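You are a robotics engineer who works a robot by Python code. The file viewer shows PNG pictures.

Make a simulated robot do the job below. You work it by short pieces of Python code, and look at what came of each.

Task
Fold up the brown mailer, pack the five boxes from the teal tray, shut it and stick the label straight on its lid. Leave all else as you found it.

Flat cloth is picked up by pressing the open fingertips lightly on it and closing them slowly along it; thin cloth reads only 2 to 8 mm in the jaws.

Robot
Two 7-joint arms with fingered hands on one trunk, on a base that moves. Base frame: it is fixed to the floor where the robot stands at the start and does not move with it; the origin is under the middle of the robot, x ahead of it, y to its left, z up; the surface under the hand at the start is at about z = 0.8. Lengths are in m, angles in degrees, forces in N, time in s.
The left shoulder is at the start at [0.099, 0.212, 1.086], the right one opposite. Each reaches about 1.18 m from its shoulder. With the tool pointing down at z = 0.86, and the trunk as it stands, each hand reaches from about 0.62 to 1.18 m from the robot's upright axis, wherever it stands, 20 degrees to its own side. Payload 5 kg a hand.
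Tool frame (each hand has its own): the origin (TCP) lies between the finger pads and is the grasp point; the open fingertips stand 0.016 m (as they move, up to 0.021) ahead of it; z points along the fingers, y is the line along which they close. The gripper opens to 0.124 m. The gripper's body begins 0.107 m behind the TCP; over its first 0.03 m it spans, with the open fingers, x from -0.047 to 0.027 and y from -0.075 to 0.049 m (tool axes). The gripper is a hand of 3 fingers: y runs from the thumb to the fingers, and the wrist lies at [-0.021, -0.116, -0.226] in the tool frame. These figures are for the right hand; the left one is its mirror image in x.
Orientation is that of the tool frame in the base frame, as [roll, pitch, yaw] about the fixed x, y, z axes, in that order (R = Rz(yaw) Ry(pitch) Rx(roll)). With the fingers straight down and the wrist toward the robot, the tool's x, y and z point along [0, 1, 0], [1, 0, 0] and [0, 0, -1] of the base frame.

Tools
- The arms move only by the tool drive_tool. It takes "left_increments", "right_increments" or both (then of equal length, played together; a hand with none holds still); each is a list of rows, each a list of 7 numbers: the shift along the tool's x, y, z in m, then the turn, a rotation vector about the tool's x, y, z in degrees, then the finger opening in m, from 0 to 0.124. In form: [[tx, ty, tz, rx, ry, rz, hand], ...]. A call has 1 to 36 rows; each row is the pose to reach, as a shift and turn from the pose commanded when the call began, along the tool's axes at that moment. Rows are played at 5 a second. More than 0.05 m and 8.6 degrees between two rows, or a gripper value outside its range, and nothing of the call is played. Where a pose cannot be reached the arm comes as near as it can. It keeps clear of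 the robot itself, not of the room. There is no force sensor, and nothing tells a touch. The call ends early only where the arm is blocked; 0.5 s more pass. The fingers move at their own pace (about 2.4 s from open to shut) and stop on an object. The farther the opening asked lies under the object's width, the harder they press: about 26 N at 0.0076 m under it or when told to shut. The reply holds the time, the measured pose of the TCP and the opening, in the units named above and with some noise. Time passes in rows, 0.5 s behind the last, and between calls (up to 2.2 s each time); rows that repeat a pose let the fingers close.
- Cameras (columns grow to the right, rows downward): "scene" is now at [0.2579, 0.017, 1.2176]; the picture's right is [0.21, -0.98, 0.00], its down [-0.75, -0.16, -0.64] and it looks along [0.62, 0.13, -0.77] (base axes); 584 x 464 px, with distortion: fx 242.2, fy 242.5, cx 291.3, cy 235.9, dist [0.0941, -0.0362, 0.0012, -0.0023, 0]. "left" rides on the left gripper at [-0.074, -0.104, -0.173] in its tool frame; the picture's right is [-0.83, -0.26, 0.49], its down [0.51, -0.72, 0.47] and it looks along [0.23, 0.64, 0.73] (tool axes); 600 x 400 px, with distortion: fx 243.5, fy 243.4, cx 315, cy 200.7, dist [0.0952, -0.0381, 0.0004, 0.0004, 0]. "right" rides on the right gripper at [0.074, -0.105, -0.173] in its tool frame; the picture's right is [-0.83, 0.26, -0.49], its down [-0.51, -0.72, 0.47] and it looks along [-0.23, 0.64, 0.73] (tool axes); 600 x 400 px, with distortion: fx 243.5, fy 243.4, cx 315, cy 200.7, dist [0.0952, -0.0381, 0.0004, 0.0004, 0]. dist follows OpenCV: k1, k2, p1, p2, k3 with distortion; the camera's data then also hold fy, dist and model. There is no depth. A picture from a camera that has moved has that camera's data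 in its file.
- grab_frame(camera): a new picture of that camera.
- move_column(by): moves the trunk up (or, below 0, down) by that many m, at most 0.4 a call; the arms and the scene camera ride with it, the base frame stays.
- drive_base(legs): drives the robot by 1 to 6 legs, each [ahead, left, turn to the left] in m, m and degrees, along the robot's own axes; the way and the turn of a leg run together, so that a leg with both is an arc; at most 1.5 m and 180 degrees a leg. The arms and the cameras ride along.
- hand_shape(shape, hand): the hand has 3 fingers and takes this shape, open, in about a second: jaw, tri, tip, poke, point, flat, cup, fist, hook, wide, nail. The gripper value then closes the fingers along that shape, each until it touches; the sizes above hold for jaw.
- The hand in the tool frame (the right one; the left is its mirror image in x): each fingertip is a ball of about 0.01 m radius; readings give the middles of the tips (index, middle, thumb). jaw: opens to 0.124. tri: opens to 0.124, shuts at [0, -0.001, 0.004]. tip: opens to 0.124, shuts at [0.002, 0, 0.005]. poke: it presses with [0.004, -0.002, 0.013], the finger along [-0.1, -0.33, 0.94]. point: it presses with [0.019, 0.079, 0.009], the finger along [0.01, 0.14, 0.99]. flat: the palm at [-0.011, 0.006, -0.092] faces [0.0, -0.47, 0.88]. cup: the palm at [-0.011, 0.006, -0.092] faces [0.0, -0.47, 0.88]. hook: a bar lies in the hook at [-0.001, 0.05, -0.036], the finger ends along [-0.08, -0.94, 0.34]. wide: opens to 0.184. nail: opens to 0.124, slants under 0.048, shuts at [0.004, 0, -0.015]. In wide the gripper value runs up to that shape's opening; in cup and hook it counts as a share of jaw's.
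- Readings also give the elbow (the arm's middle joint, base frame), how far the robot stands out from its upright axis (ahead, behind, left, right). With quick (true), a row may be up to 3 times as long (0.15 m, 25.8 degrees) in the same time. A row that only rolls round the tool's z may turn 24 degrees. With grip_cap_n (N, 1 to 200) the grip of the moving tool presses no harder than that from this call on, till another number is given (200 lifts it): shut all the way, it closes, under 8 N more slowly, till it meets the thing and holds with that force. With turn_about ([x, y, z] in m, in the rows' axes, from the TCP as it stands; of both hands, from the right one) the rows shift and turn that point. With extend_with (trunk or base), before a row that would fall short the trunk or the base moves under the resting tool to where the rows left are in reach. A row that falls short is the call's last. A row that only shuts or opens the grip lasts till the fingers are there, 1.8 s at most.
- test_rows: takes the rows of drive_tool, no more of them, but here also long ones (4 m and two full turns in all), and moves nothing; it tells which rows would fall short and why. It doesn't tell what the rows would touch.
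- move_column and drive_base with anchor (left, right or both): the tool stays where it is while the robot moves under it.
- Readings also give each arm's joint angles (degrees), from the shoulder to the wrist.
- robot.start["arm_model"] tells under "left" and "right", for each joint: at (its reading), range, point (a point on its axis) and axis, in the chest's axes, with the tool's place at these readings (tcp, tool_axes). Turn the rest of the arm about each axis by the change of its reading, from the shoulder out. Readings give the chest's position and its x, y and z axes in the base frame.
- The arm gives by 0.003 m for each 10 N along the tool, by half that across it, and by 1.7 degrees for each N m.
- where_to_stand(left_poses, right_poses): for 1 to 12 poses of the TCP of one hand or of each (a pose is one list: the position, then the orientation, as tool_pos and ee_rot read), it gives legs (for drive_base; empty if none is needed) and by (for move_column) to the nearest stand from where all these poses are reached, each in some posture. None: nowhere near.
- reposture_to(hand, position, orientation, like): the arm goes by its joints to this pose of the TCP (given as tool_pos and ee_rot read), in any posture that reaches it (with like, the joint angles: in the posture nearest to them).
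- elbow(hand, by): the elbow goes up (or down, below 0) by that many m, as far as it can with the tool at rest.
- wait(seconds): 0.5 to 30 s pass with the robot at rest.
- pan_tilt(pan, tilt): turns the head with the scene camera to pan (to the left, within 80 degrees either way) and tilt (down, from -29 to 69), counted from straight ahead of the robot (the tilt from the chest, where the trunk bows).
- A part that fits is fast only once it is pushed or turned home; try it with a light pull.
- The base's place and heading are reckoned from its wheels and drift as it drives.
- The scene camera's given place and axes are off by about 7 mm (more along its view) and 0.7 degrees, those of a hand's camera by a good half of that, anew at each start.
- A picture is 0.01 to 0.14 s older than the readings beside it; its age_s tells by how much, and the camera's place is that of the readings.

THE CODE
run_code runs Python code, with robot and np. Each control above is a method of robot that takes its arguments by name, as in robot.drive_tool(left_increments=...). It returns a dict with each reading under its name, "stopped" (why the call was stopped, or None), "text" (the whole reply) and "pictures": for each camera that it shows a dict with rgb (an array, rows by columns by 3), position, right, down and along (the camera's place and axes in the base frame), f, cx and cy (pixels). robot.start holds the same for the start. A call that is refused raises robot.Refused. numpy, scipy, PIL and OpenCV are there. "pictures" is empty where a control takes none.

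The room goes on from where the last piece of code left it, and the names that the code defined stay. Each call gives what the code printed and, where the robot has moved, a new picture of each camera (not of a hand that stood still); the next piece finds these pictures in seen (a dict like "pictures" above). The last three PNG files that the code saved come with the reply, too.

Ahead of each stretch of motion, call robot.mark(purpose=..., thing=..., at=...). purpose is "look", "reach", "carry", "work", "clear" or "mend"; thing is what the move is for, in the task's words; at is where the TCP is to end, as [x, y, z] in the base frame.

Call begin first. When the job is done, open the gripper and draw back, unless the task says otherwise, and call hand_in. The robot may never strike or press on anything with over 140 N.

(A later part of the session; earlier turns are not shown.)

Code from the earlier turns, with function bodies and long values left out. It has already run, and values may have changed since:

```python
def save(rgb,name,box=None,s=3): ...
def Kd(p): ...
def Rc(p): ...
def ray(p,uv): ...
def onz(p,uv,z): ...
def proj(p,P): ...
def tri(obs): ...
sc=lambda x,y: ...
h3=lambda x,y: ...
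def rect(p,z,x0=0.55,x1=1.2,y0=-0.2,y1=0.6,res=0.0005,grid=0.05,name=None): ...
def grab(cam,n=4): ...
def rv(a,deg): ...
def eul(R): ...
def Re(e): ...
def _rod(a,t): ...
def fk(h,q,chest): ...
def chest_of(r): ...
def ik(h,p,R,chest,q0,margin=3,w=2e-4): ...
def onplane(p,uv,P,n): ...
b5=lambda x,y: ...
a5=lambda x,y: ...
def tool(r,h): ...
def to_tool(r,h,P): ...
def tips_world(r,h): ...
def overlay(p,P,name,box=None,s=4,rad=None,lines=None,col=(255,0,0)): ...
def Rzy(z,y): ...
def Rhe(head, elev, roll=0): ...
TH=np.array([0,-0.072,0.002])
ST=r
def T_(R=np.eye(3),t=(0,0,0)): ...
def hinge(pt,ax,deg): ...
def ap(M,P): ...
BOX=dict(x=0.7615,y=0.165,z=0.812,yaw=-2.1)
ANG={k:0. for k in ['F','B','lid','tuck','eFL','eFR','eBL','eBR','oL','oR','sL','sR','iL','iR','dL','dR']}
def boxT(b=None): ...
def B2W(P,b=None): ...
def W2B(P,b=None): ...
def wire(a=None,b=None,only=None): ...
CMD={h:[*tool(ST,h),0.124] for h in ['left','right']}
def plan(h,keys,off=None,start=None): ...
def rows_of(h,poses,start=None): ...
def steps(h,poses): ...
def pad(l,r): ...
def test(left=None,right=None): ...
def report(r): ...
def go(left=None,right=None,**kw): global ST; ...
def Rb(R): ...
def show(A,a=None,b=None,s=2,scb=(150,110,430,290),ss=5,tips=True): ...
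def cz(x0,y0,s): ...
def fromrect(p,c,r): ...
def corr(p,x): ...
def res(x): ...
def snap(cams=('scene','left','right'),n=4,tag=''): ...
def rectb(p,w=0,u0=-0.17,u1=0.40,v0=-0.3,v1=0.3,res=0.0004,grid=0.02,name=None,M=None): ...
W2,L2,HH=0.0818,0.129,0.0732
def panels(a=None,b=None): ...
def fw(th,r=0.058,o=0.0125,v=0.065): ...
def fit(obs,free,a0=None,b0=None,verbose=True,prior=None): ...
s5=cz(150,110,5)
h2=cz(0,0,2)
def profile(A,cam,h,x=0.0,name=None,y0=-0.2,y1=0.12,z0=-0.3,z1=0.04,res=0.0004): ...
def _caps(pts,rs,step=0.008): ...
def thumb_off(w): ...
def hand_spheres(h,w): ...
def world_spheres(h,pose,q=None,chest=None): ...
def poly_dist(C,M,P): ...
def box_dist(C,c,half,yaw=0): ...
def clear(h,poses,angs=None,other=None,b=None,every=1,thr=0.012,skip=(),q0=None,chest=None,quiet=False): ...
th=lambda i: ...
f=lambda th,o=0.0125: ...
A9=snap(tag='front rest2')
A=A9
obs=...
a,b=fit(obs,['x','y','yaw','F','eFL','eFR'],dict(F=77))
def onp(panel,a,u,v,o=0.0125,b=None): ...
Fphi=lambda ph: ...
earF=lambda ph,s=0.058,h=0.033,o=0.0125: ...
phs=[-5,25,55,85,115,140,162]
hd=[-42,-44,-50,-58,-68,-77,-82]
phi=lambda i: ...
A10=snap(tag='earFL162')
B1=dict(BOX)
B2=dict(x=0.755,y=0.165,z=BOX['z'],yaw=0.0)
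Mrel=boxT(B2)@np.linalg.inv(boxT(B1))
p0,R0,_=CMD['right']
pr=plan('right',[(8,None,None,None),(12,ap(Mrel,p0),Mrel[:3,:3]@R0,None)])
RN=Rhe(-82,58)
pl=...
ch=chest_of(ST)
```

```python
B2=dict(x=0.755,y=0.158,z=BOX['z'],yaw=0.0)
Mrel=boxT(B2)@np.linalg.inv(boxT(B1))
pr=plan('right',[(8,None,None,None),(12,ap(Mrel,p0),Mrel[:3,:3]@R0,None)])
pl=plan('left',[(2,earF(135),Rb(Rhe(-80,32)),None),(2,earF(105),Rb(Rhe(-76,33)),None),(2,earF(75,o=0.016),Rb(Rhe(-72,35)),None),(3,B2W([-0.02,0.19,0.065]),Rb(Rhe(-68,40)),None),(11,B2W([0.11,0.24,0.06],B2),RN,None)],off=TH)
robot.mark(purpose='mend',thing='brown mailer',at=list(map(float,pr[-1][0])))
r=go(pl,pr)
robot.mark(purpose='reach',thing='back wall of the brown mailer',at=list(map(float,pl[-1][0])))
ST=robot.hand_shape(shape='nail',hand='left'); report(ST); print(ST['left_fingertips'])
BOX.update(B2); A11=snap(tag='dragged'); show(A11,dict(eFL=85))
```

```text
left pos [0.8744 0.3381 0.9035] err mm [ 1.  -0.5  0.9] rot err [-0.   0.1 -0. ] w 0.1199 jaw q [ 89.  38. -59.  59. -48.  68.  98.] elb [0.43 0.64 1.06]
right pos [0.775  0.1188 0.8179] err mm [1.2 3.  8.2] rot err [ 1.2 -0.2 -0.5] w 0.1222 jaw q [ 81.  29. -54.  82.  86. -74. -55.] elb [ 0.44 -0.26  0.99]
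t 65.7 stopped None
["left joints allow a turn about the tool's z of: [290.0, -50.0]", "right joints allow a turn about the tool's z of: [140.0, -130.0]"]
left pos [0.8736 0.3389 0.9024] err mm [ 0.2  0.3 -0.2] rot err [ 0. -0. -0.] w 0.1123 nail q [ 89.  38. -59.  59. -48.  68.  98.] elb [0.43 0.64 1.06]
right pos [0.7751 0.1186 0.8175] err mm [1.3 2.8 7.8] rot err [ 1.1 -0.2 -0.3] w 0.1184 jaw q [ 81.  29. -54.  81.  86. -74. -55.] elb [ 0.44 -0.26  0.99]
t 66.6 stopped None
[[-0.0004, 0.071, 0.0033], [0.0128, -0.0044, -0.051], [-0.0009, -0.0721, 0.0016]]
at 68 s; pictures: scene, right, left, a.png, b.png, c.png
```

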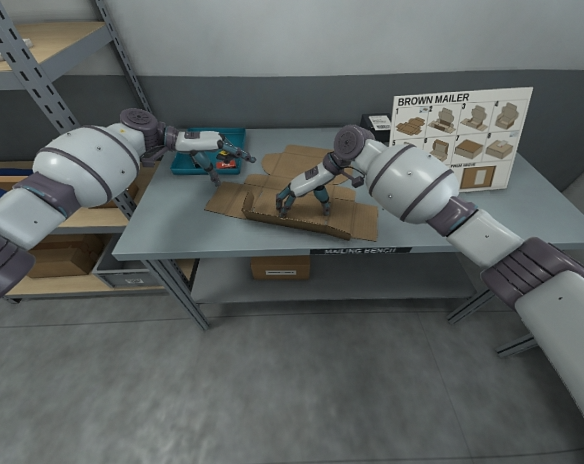

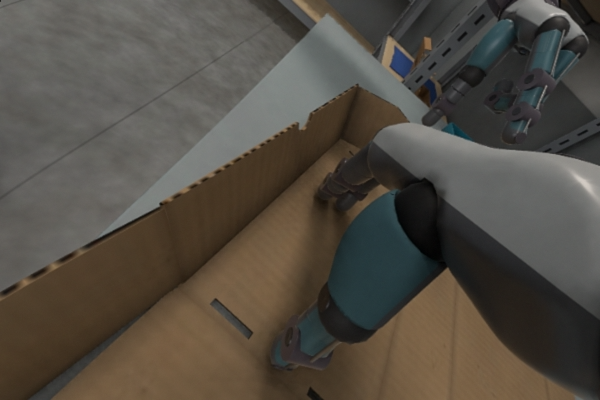

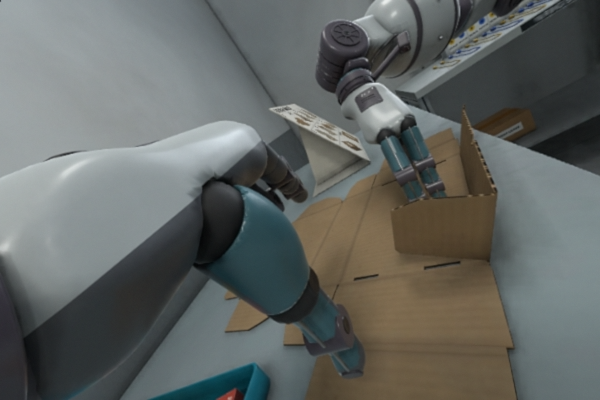

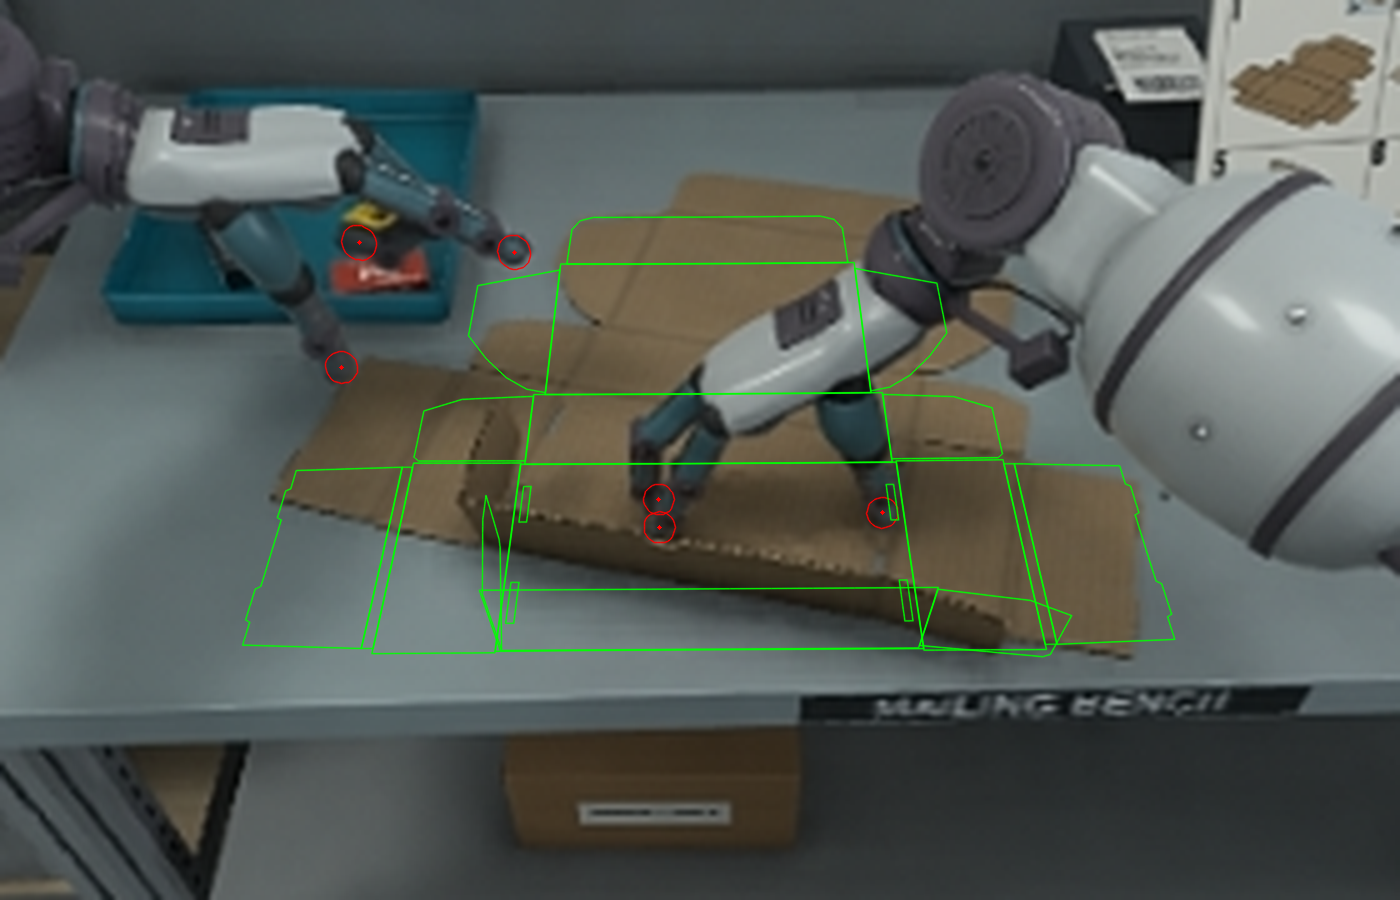

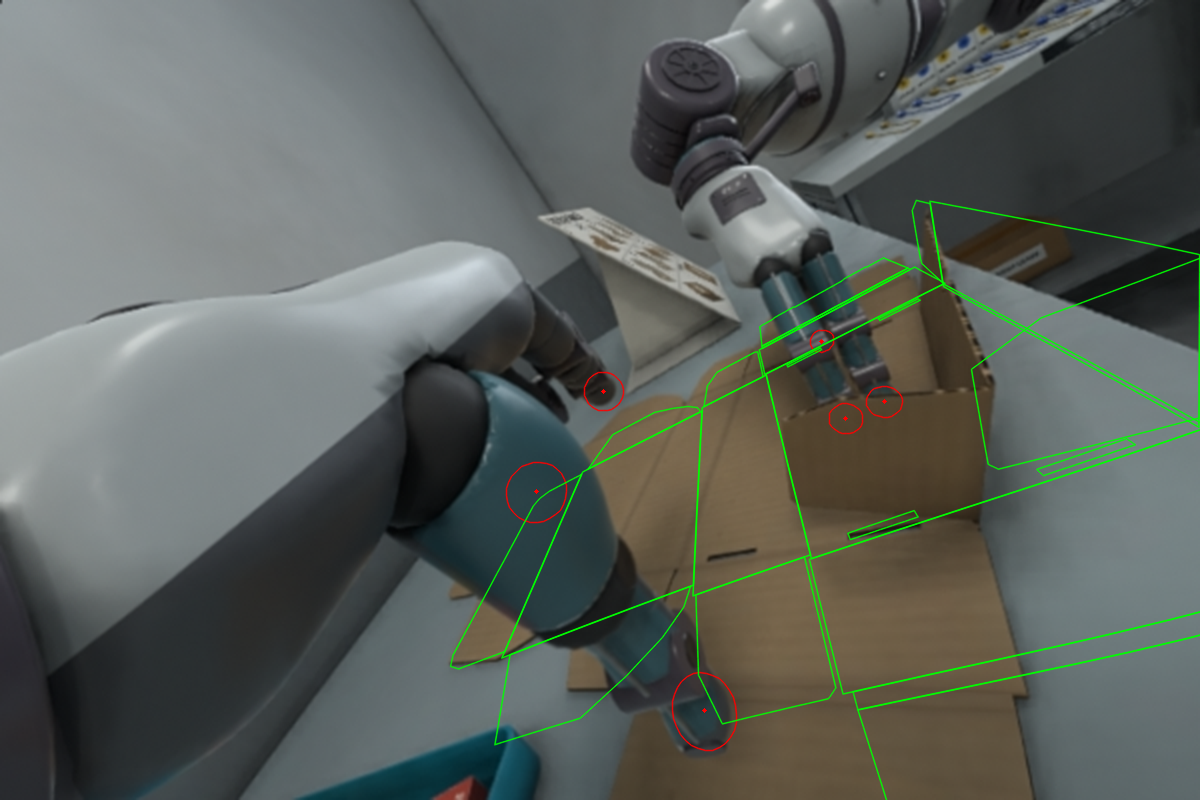

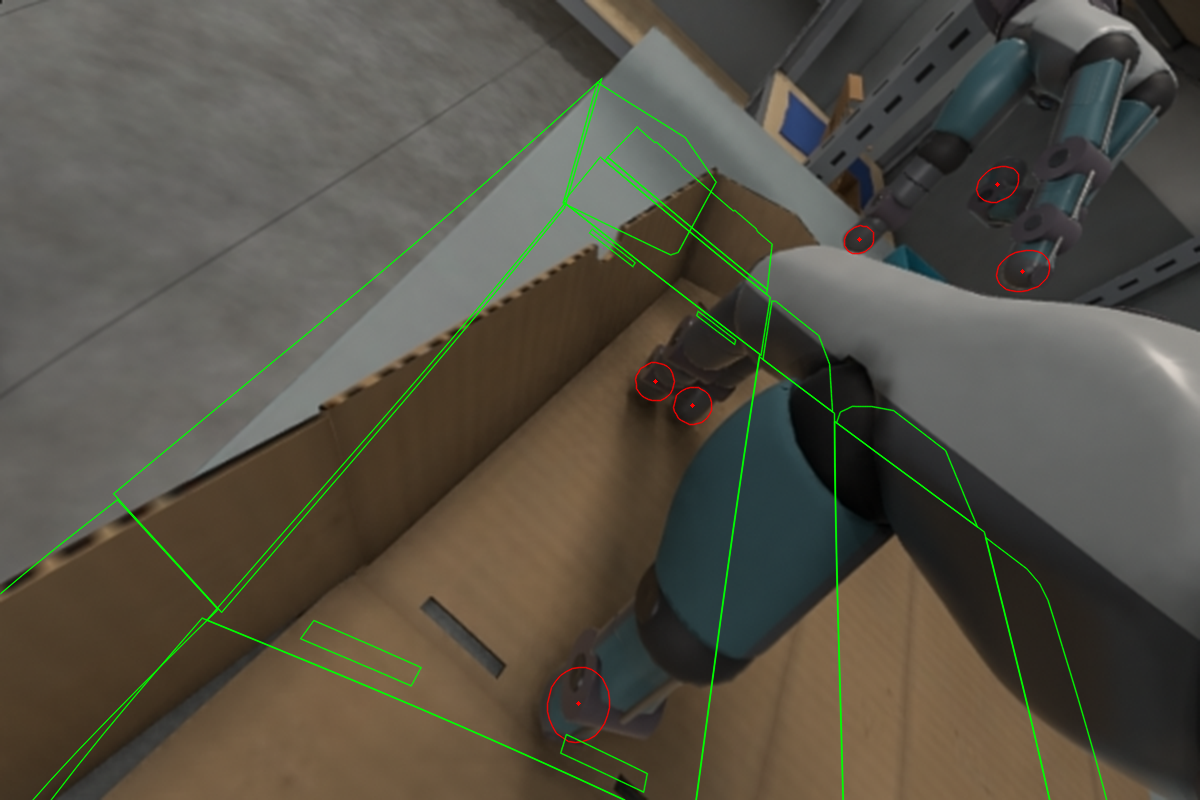

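```python
A=A11; BOX.update(B1)
obs=[(A['scene'],'iL',(.0757,.2793),s5(365,357)),(A['scene'],'iR',(-.0757,-.2793),s5(1130,654)),(A['scene'],'iR',(.0757,-.2793),s5(1138,483)),(A['scene'],'iL',(-.0757,.2793),s5(271,496)),
(A['right'],'floor',(-.0433,-.1225),h2(463,638)),(A['right'],'F',(-.155,-.1262),h2(328,408)),(A['right'],'F',(-.155,.1262),h2(715,174)),
(A['left'],'floor',(.0433,.1225),h2(732,555)),(A['left'],'floor',(-.0433,.1225),h2(884,531)),(A['left'],'eBL',(.137,.2025),h2(568,687)),(A['left'],'eFL',(-.137,.2025,-.003),h2(783,423)),(A['left'],'F',(-.155,.1262,-.003),h2(994,385))]
a,b=fit(obs,['x','y','yaw','F','eFL'],dict(F=73,eFL=88)); BOX.update(b); ANG.update(F=a['F'],eFL=a['eFL'])
RH=Rb(rv([0,1,0],-12)@Rhe(90,90)); p0=CMD['right'][0]
pr=plan('right',[(3,p0+[0.0,0,0.016],None,None),(5,B2W([-0.026,-0.072,0.026]),RH,None)])
robot.mark(purpose='mend',thing='brown mailer',at=list(map(float,pr[-1][0])))
r=go(right=pr)
ST=robot.hand_shape(shape='wide',hand='right'); report(ST); print(ST['right_fingertips'],W2B(tips_world(ST,'right')))
CMD['right'][2]=0.184
A12=snap(tag='wide'); show(A12); profile(A12,'scene','right',0.0,name='c.png');
```

```text
{'x': (np.float64(0.8093), np.float64(0.5)), 'y': (np.float64(0.1569), np.float64(0.4)), 'yaw': (np.float64(-14.8805), np.float64(0.2)), 'F': (np.float64(68.9), np.float64(0.6)), 'eFL': (np.float64(93.0), np.float64(1.5))}
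res [1.3 1.1 1.1 0.9 0.4 2.3 3.7 0.3 1.1 0.6 0.8 2.3]
left pos [0.874  0.3389 0.902 ] err mm [ 0.6  0.3 -0.6] rot err [-0.   0.1 -0.1] w 0.1123 nail q [ 89.  38. -59.  59. -48.  68.  98.] elb [0.43 0.64 1.06]
right pos [0.7658 0.0944 0.8288] err mm [0.1 0.4 0.1] rot err [-0.2  0.3  0. ] w 0.1168 jaw q [ 77.  36. -54.  97.  68. -64. -33.] elb [ 0.39 -0.31  0.98]
t 69.8 stopped None
["right joints allow a turn about the tool's z of: [170.0, -160.0]"]
left pos [0.874  0.3389 0.902 ] err mm [ 0.6  0.3 -0.6] rot err [ 0. -0. -0.] w 0.1123 nail q [ 89.  38. -59.  59. -48.  68.  98.] elb [0.43 0.64 1.06]
right pos [0.7659 0.0945 0.829 ] err mm [0.2 0.5 0.3] rot err [-0.1  0.1  0.2] w 0.1827 wide q [ 77.  36. -54.  97.  68. -64. -33.] elb [ 0.39 -0.31  0.98]
t 70.8 stopped None
[[0.0092, 0.102, -0.0189], [-0.0151, 0.1001, -0.0165], [-0.0003, -0.1023, -0.0179]] [[-0.0391  0.0305  0.0427]
 [-0.0149  0.0287  0.0454]
 [-0.0291 -0.1737  0.0441]]
at 72 s; pictures: scene, right, a.png, b.png, c.png
```

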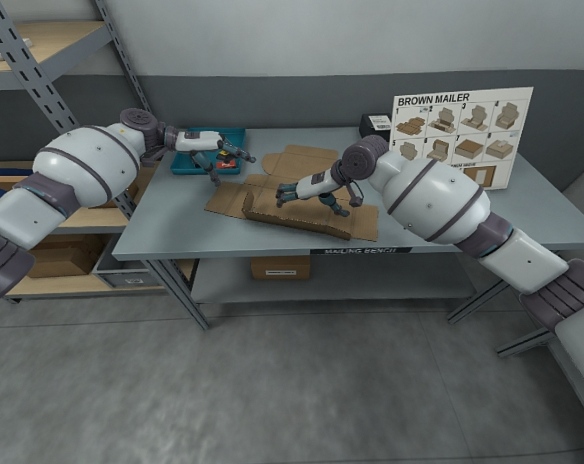

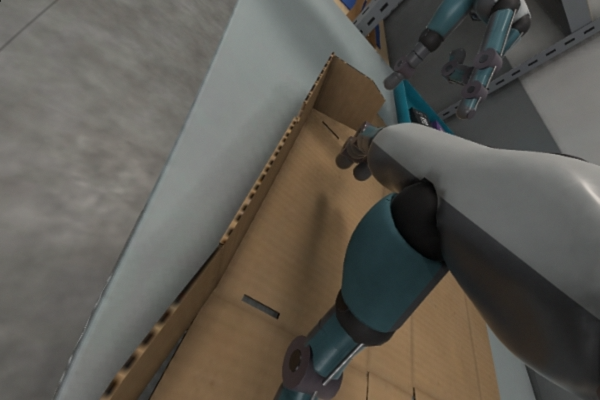

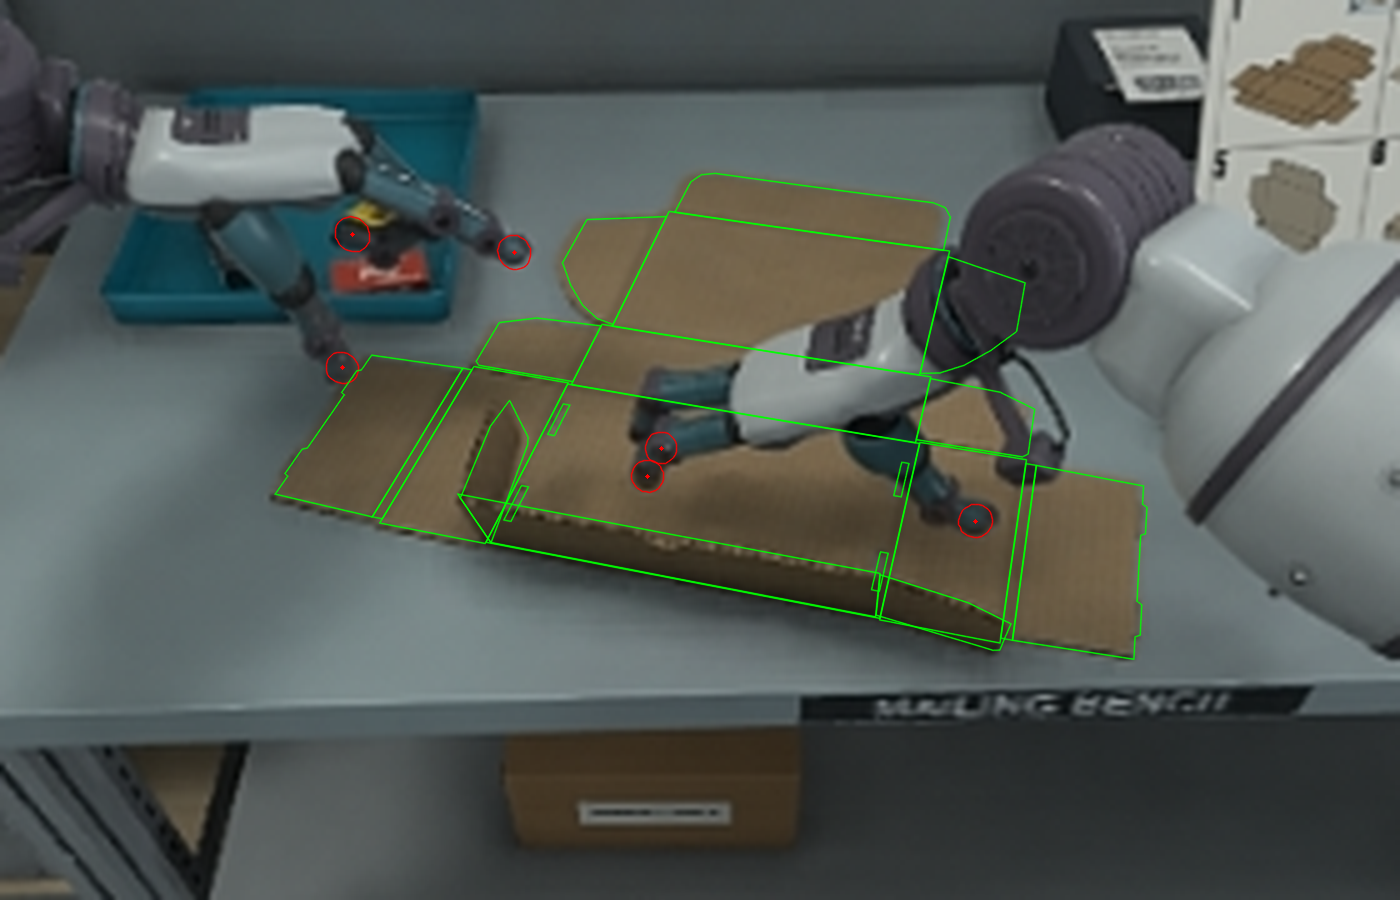

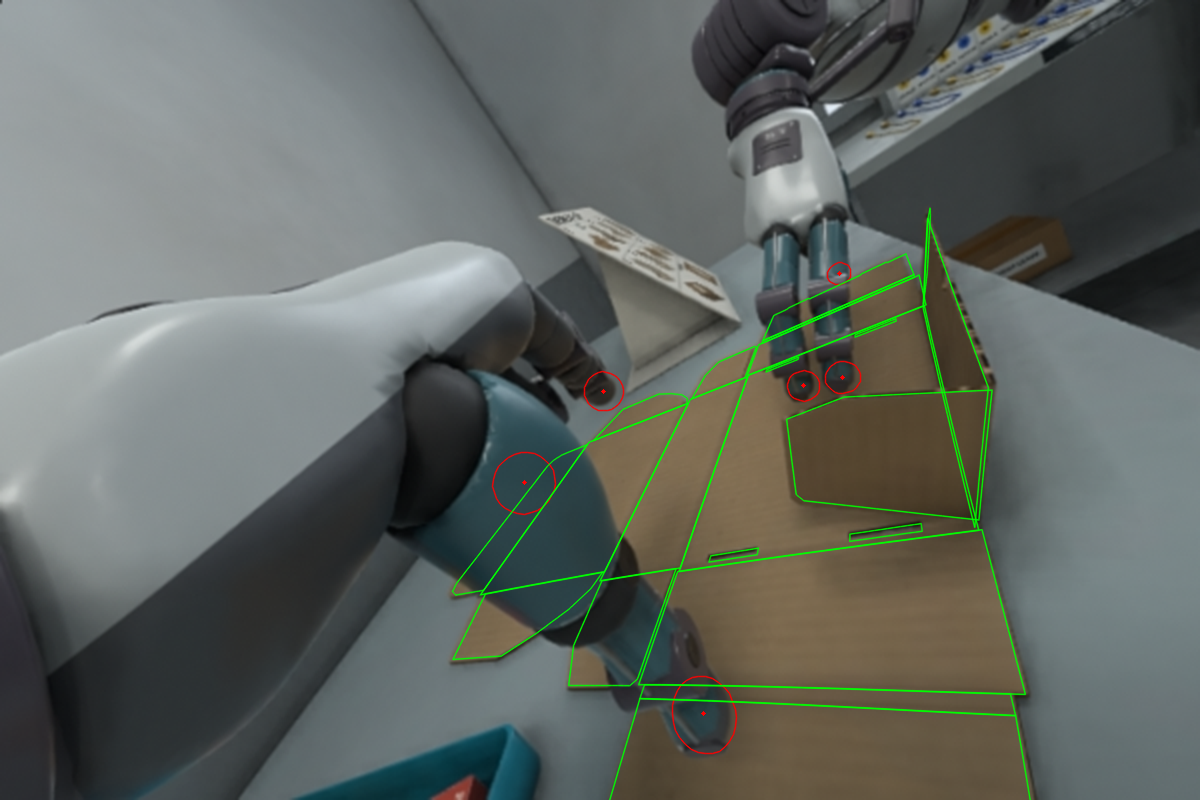

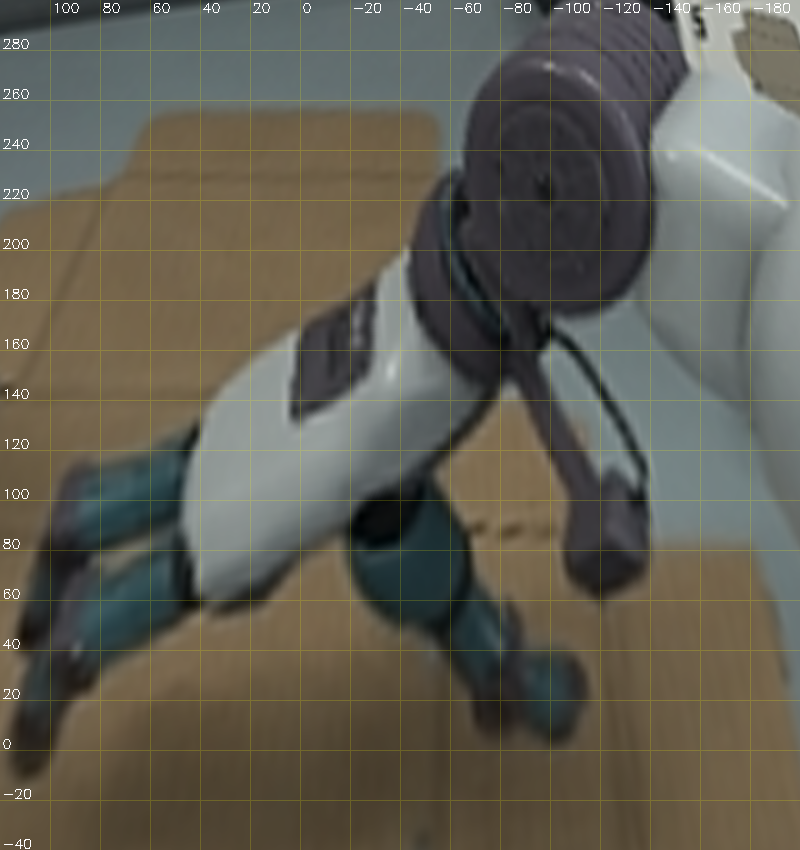

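```python
B1=dict(BOX); B2=dict(x=0.755,y=0.158,z=BOX['z'],yaw=0.0)
Mrel=boxT(B2)@np.linalg.inv(boxT(B1)); p0,R0,_=CMD['right']; p1=p0+[0,0,-0.040]
pr=plan('right',[(6,p1,None,None),(1,None,None,None),(12,ap(Mrel,p1),Mrel[:3,:3]@R0,None)])
print(steps('right',pr))
robot.mark(purpose='mend',thing='brown mailer',at=list(map(float,pr[-1][0])))
r=go(right=pr); print(ST['right_fingertips'],W2B(tips_world(ST,'right'),B2))
A13=snap(tag='drag2'); show(A13,None,B2)
```

```text
(np.float64(0.01156084656084655), np.float64(2.292813008368039))
left pos [0.8736 0.3389 0.9022] err mm [ 0.2  0.3 -0.4] rot err [-0.1  0.1  0. ] w 0.1123 nail q [ 89.  38. -59.  59. -48.  68.  98.] elb [0.43 0.64 1.06]
right pos [0.7293 0.088  0.7944] err mm [0.3 2.  5.7] rot err [ 0.3 -0.  -0.6] w 0.1841 wide q [ 75.  38. -55.  97.  77. -64. -51.] elb [ 0.37 -0.33  0.98]
t 76.0 stopped None
["right joints allow a turn about the tool's z of: [190.0, -150.0]"]
[[0.008, 0.1008, -0.0187], [-0.0145, 0.1018, -0.0178], [0.0016, -0.1026, -0.0196]] [[-0.0363  0.0308  0.0088]
 [-0.0141  0.0316  0.0126]
 [-0.0325 -0.1726  0.01  ]]
at 77 s; pictures: scene, right, a.png, b.png, c.png
```

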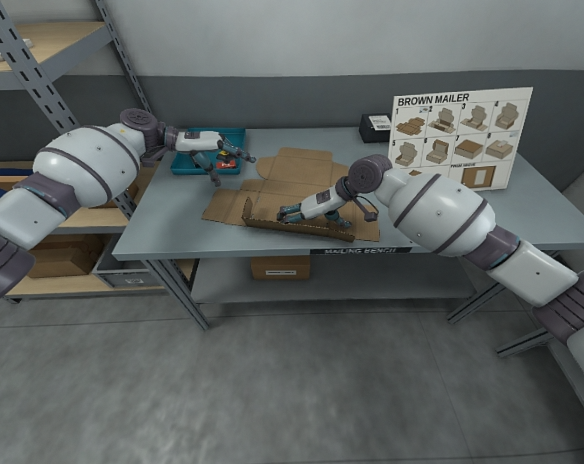

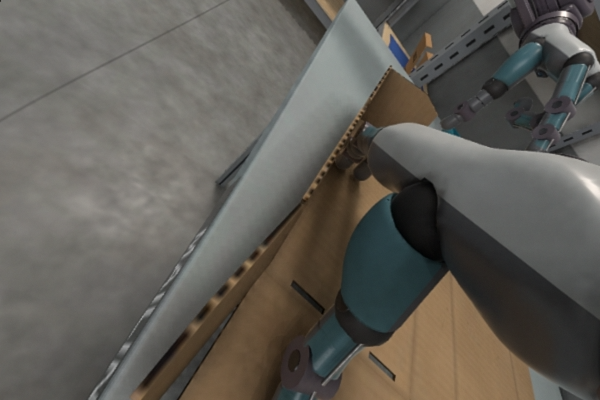

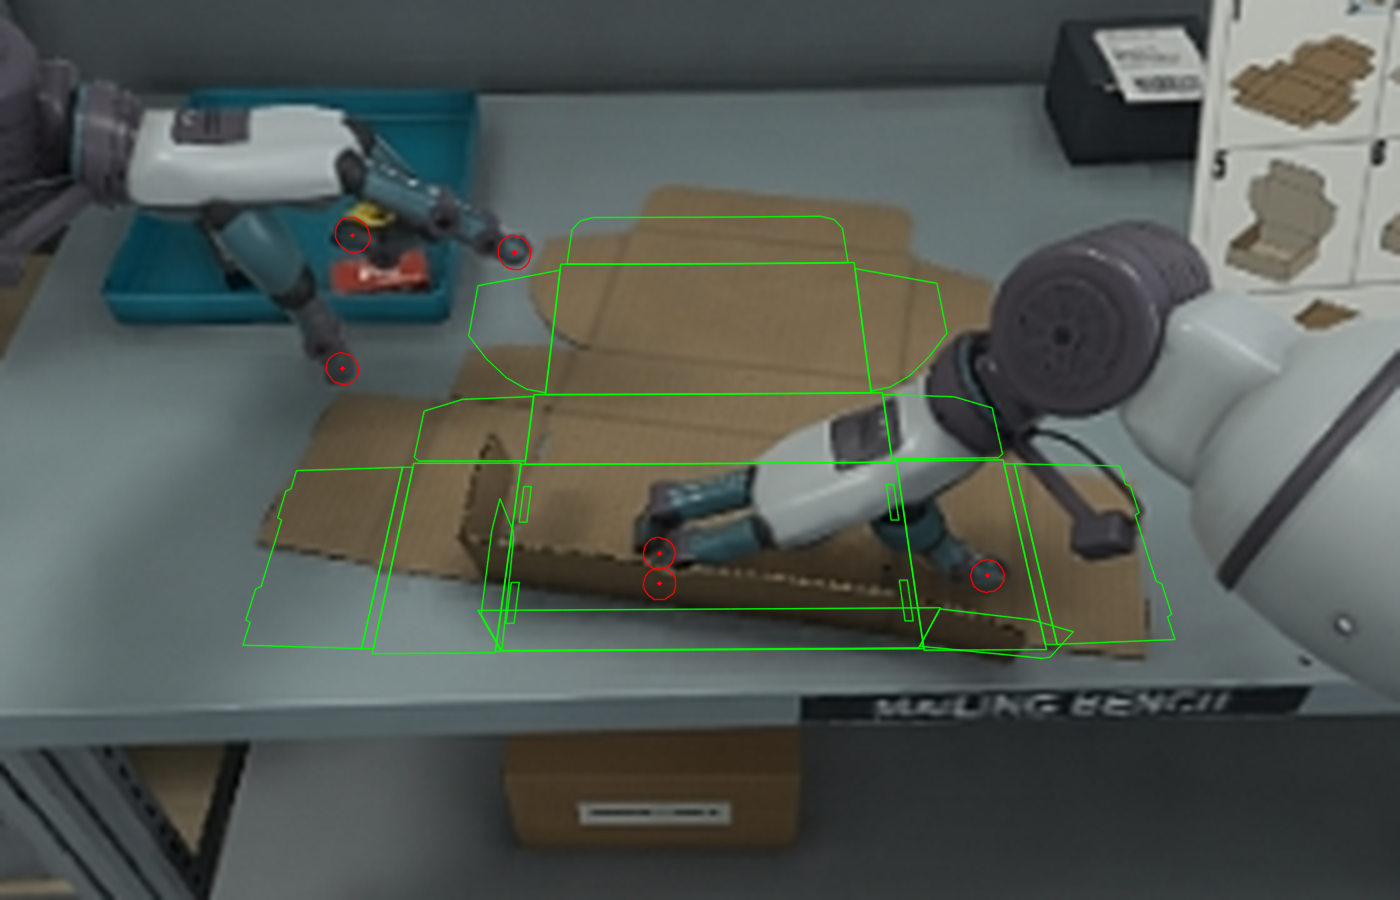

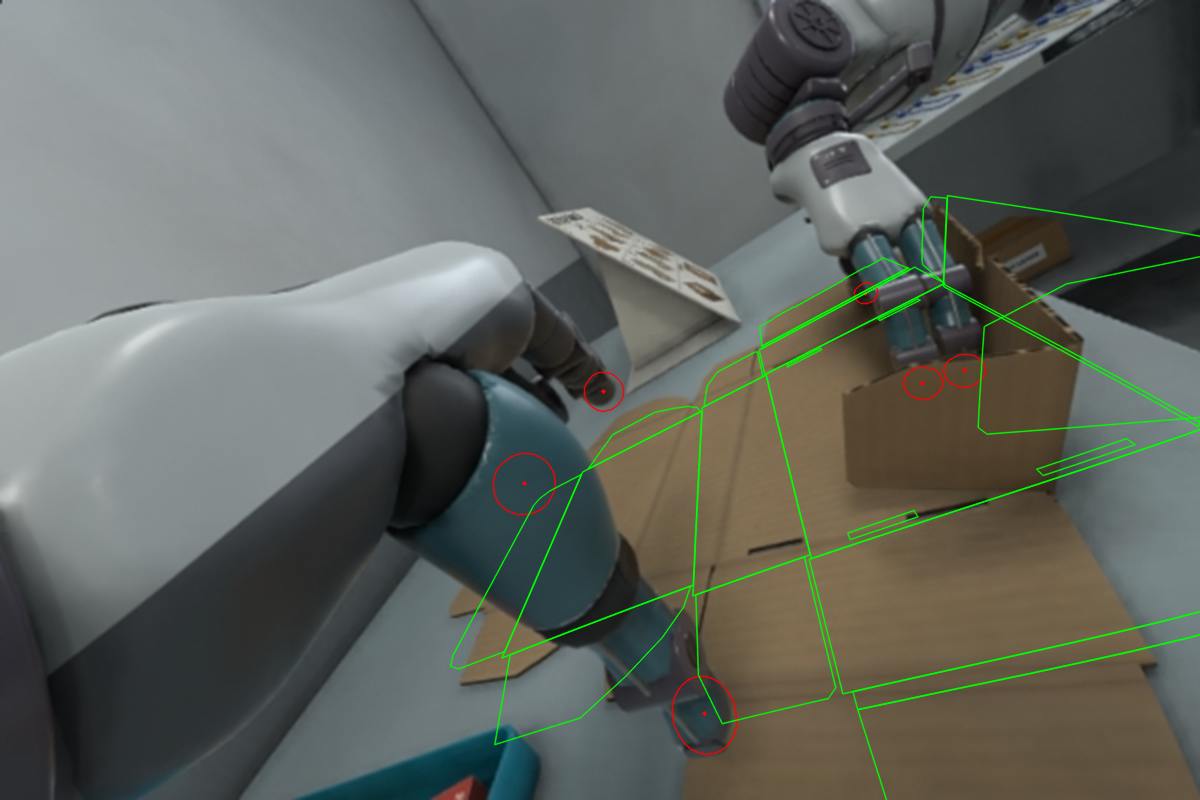

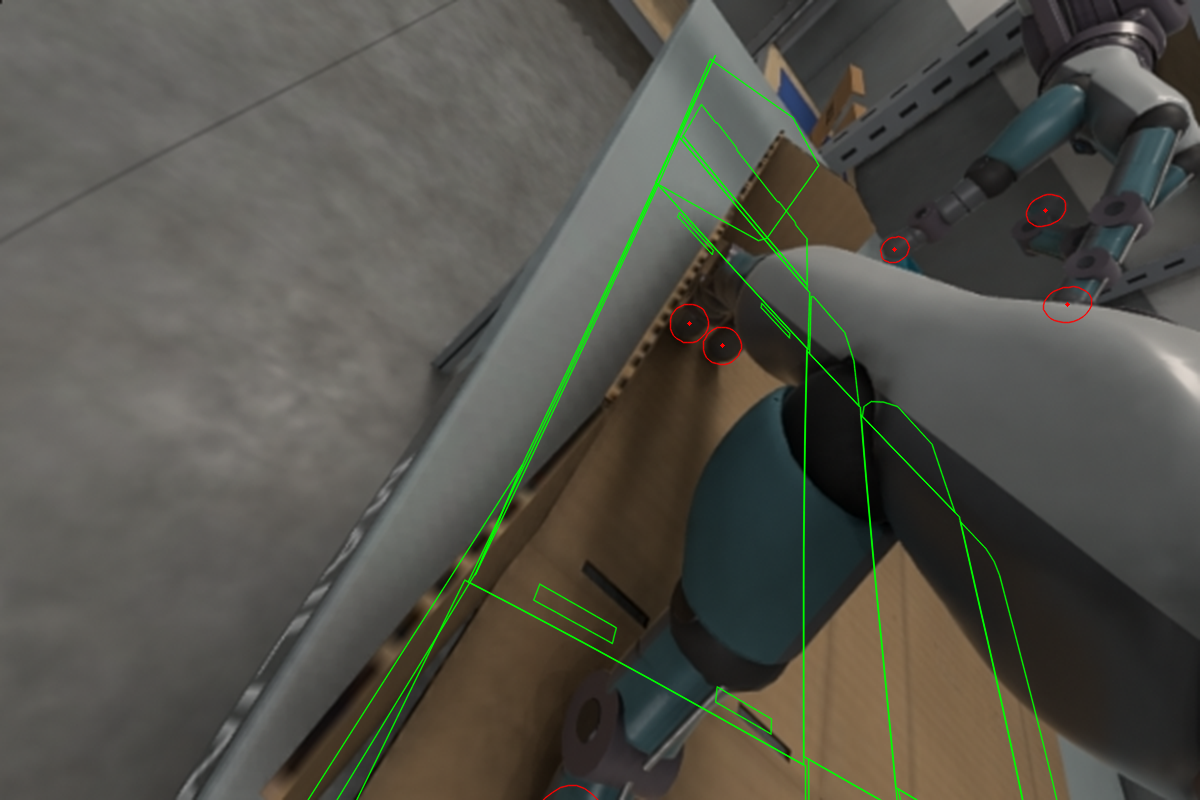

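```python
p0,R0,_=CMD['right']
pr=plan('right',[(6,p0+[-0.03,0,0.002],None,None),(2,p0+[-0.026,0,0.013],None,None),(4,p0+[0.005,-0.004,0.013],rv([0,0,1],-4)@R0,None)])
robot.mark(purpose='mend',thing='brown mailer',at=list(map(float,pr[-1][0])))
r=go(right=pr)
A14=snap(tag='drag3'); show(A14,False)
```

```text
left pos [0.8739 0.3388 0.9022] err mm [ 0.5  0.2 -0.4] rot err [-0.   0.1 -0. ] w 0.1123 nail q [ 89.  38. -59.  59. -48.  68.  98.] elb [0.43 0.64 1.06]
right pos [0.7338 0.0812 0.8033] err mm [-0.2 -0.8  1.6] rot err [0.1 0.1 0.2] w 0.1833 wide q [ 75.  39. -54.  98.  76. -64. -47.] elb [ 0.37 -0.33  0.98]
t 80.2 stopped None
["right joints allow a turn about the tool's z of: [190.0, -160.0]"]
at 81 s; pictures: scene, right, a.png, b.png, c.png
```

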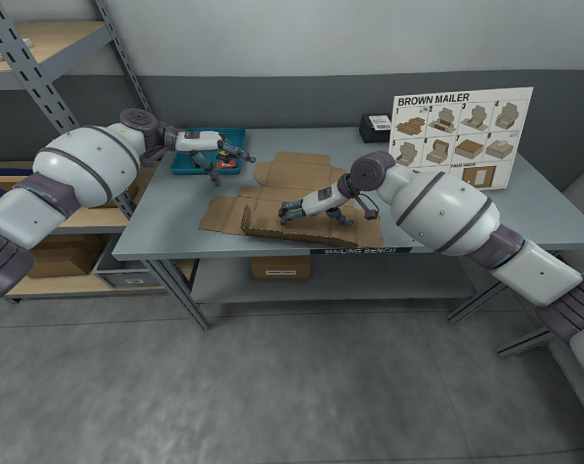

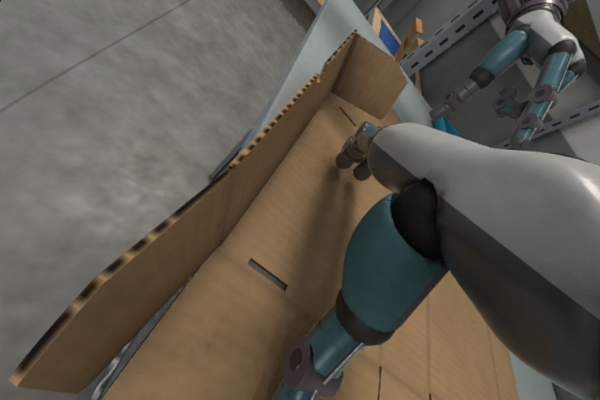

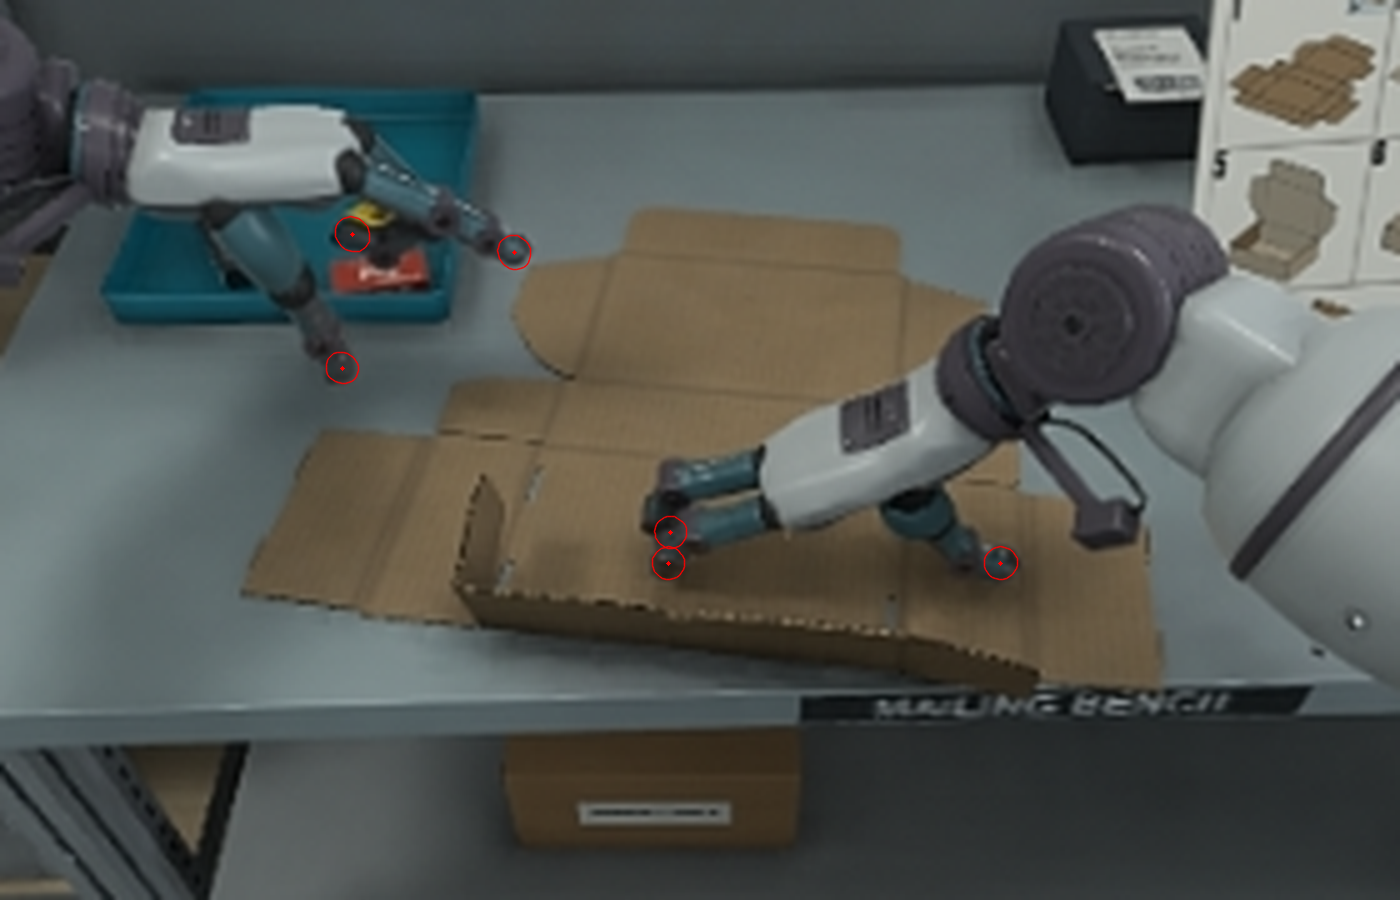

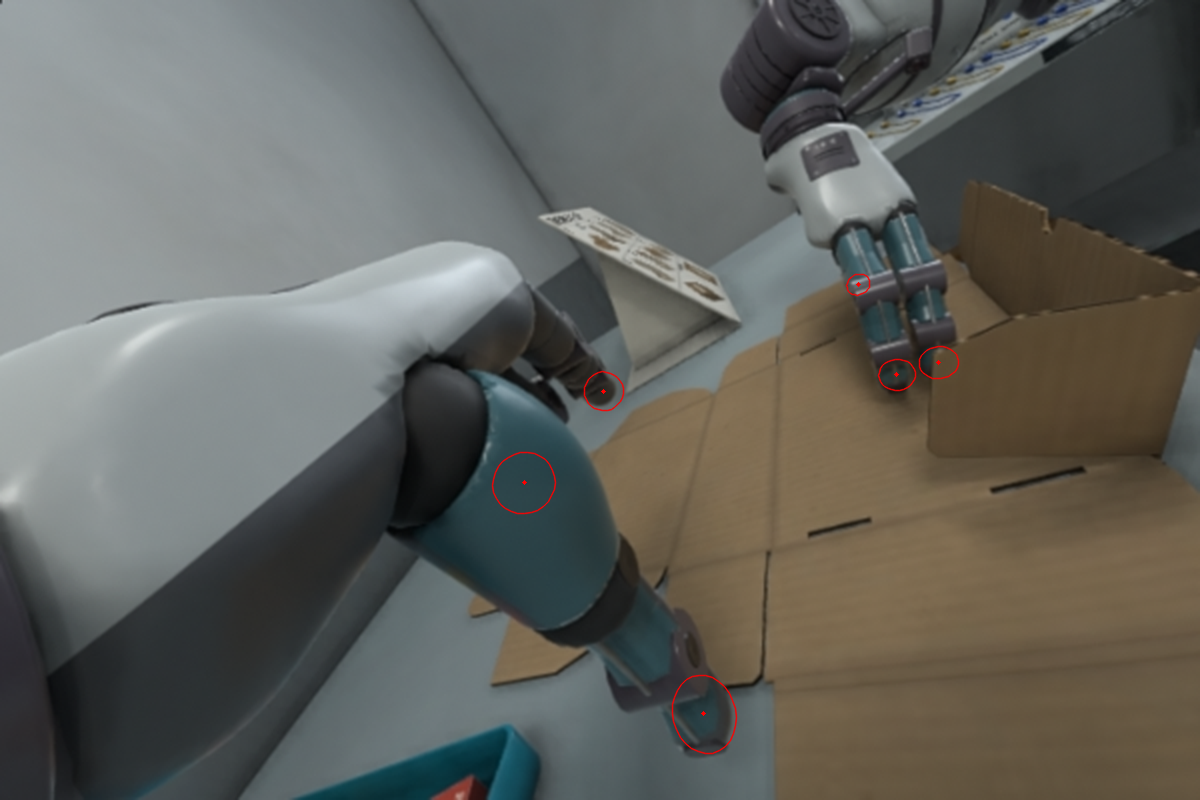

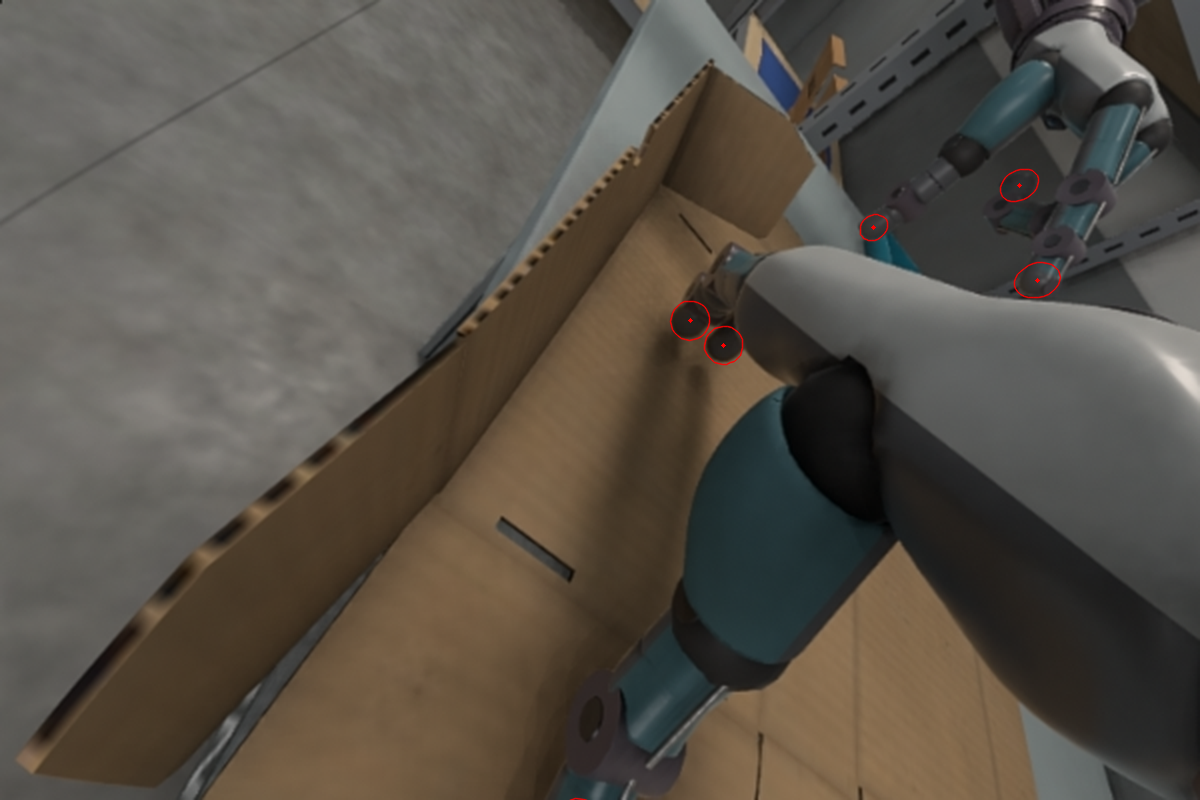

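```python
A=A14
obs=[(A['scene'],'iL',(.0757,.2793),s5(322,431)),(A['scene'],'iL',(-.0757,.2793),s5(241,593)),
(A['right'],'floor',(-.0433,-.1225),h2(535,549)),(A['right'],'F',(-.155,-.1262),h2(468,335)),(A['right'],'F',(-.155,.1262),h2(713,66)),(A['right'],'eFR',(-.137,-.2025),h2(33,773)),(A['right'],'eFL',(-.137,.2025),h2(816,161)),
(A['left'],'floor',(.0433,.1225),h2(840,527)),(A['left'],'floor',(-.0433,.1225),h2(1038,480)),(A['left'],'dL',(.286,.181),h2(491,683)),(A['left'],'floor',(.084,.1265),h2(769,552)),(A['left'],'eFL',(-.137,.2025,-.003),h2(935,346))]
a,b=fit(obs,['x','y','yaw','F','eFL','eFR'],None,dict(BOX,x=0.765,yaw=-8)); BOX.update(b); ANG.update(F=a['F'],eFL=a['eFL'],eFR=a['eFR'])
print(W2B(tips_world(ST,'right')),W2B(tips_world(ST,'left')))
WT=np.array([0.0,0,-0.0185])
RH=Rb(rv([0,1,0],-11)@Rhe(90,90))
pr=plan('right',[(4,B2W([-0.026,-0.075,0.02]),RH,None),(4,B2W([-0.026,-0.075,0.002]),RH,None)],off=WT)
RN=Rb(Rhe(-84,68))
pl=plan('left',[(10,B2W([0.112,0.205,0.042]),RN,0.046)])
test(pl,pr)
robot.mark(purpose='reach',thing='back left ear of the brown mailer',at=list(map(float,pl[-1][0])))
r=go(pl,pr); print(ST['left_fingertips'],W2B(tips_world(ST,'left')),W2B(tips_world(ST,'right')))
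A15=snap(tag='nail hover'); show(A15); save(A15['left']['rgb'],'c.png',(240,200,420,400),7)
```

```text
{'x': (np.float64(0.7574), np.float64(0.5)), 'y': (np.float64(0.1601), np.float64(0.3)), 'yaw': (np.float64(-8.6372), np.float64(0.1)), 'F': (np.float64(67.5), np.float64(0.9)), 'eFL': (np.float64(97.1), np.float64(2.8)), 'eFR': (np.float64(-6.0), np.float64(0.8))}
res [1.2 1.  1.5 5.1 2.3 0.5 4.8 1.7 2.2 0.7 0.1 1.8]
[[-0.0325  0.0185  0.0177]
 [-0.0097  0.0207  0.0212]
 [-0.0053 -0.1845  0.0194]] [[0.1057 0.1347 0.1343]
 [0.0911 0.2298 0.1462]
 [0.071  0.2519 0.0587]]
left 10 rows, max step [0.008 1.811]
right 10 rows, max step [0.007 1.742]
every row is in reach
left fingertips at the last pose, as now bent (base frame): [[0.895, 0.279, 0.868], [0.913, 0.37, 0.895], [0.902, 0.412, 0.815]]
right fingertips at the last pose, as now bent (base frame): [[0.726, 0.192, 0.804], [0.75, 0.189, 0.807], [0.706, -0.011, 0.806]]
left pos [0.8987 0.3461 0.8453] err mm [-0.3  0.1  0.6] rot err [-0.1  0.3 -0.1] w 0.0511 nail q [ 96.  25. -65.  33. -54.  84.  85.] elb [0.5  0.55 1.08]
right pos [0.7233 0.0919 0.7925] err mm [-0.7  2.5  6. ] rot err [ 0.3 -0.1  0.3] w 0.1837 wide q [ 73.  39. -55. 100.  72. -62. -40.] elb [ 0.37 -0.33  0.97]
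t 85.8 stopped None
["left joints allow a turn about the tool's z of: [10.0, -60.0]", "right joints allow a turn about the tool's z of: [180.0, -160.0]"]
[[-0.0027, 0.0327, -0.0121], [0.0128, -0.0035, -0.0573], [-0.0027, -0.0327, -0.0147]] [[0.1118 0.1792 0.0661]
 [0.1222 0.2311 0.0943]
 [0.1053 0.2404 0.0439]] [[-0.036   0.0292  0.0087]
 [-0.0132  0.0292  0.0106]
 [-0.0261 -0.1768  0.0092]]
at 86 s; pictures: scene, right, left, a.png, b.png, c.png
```

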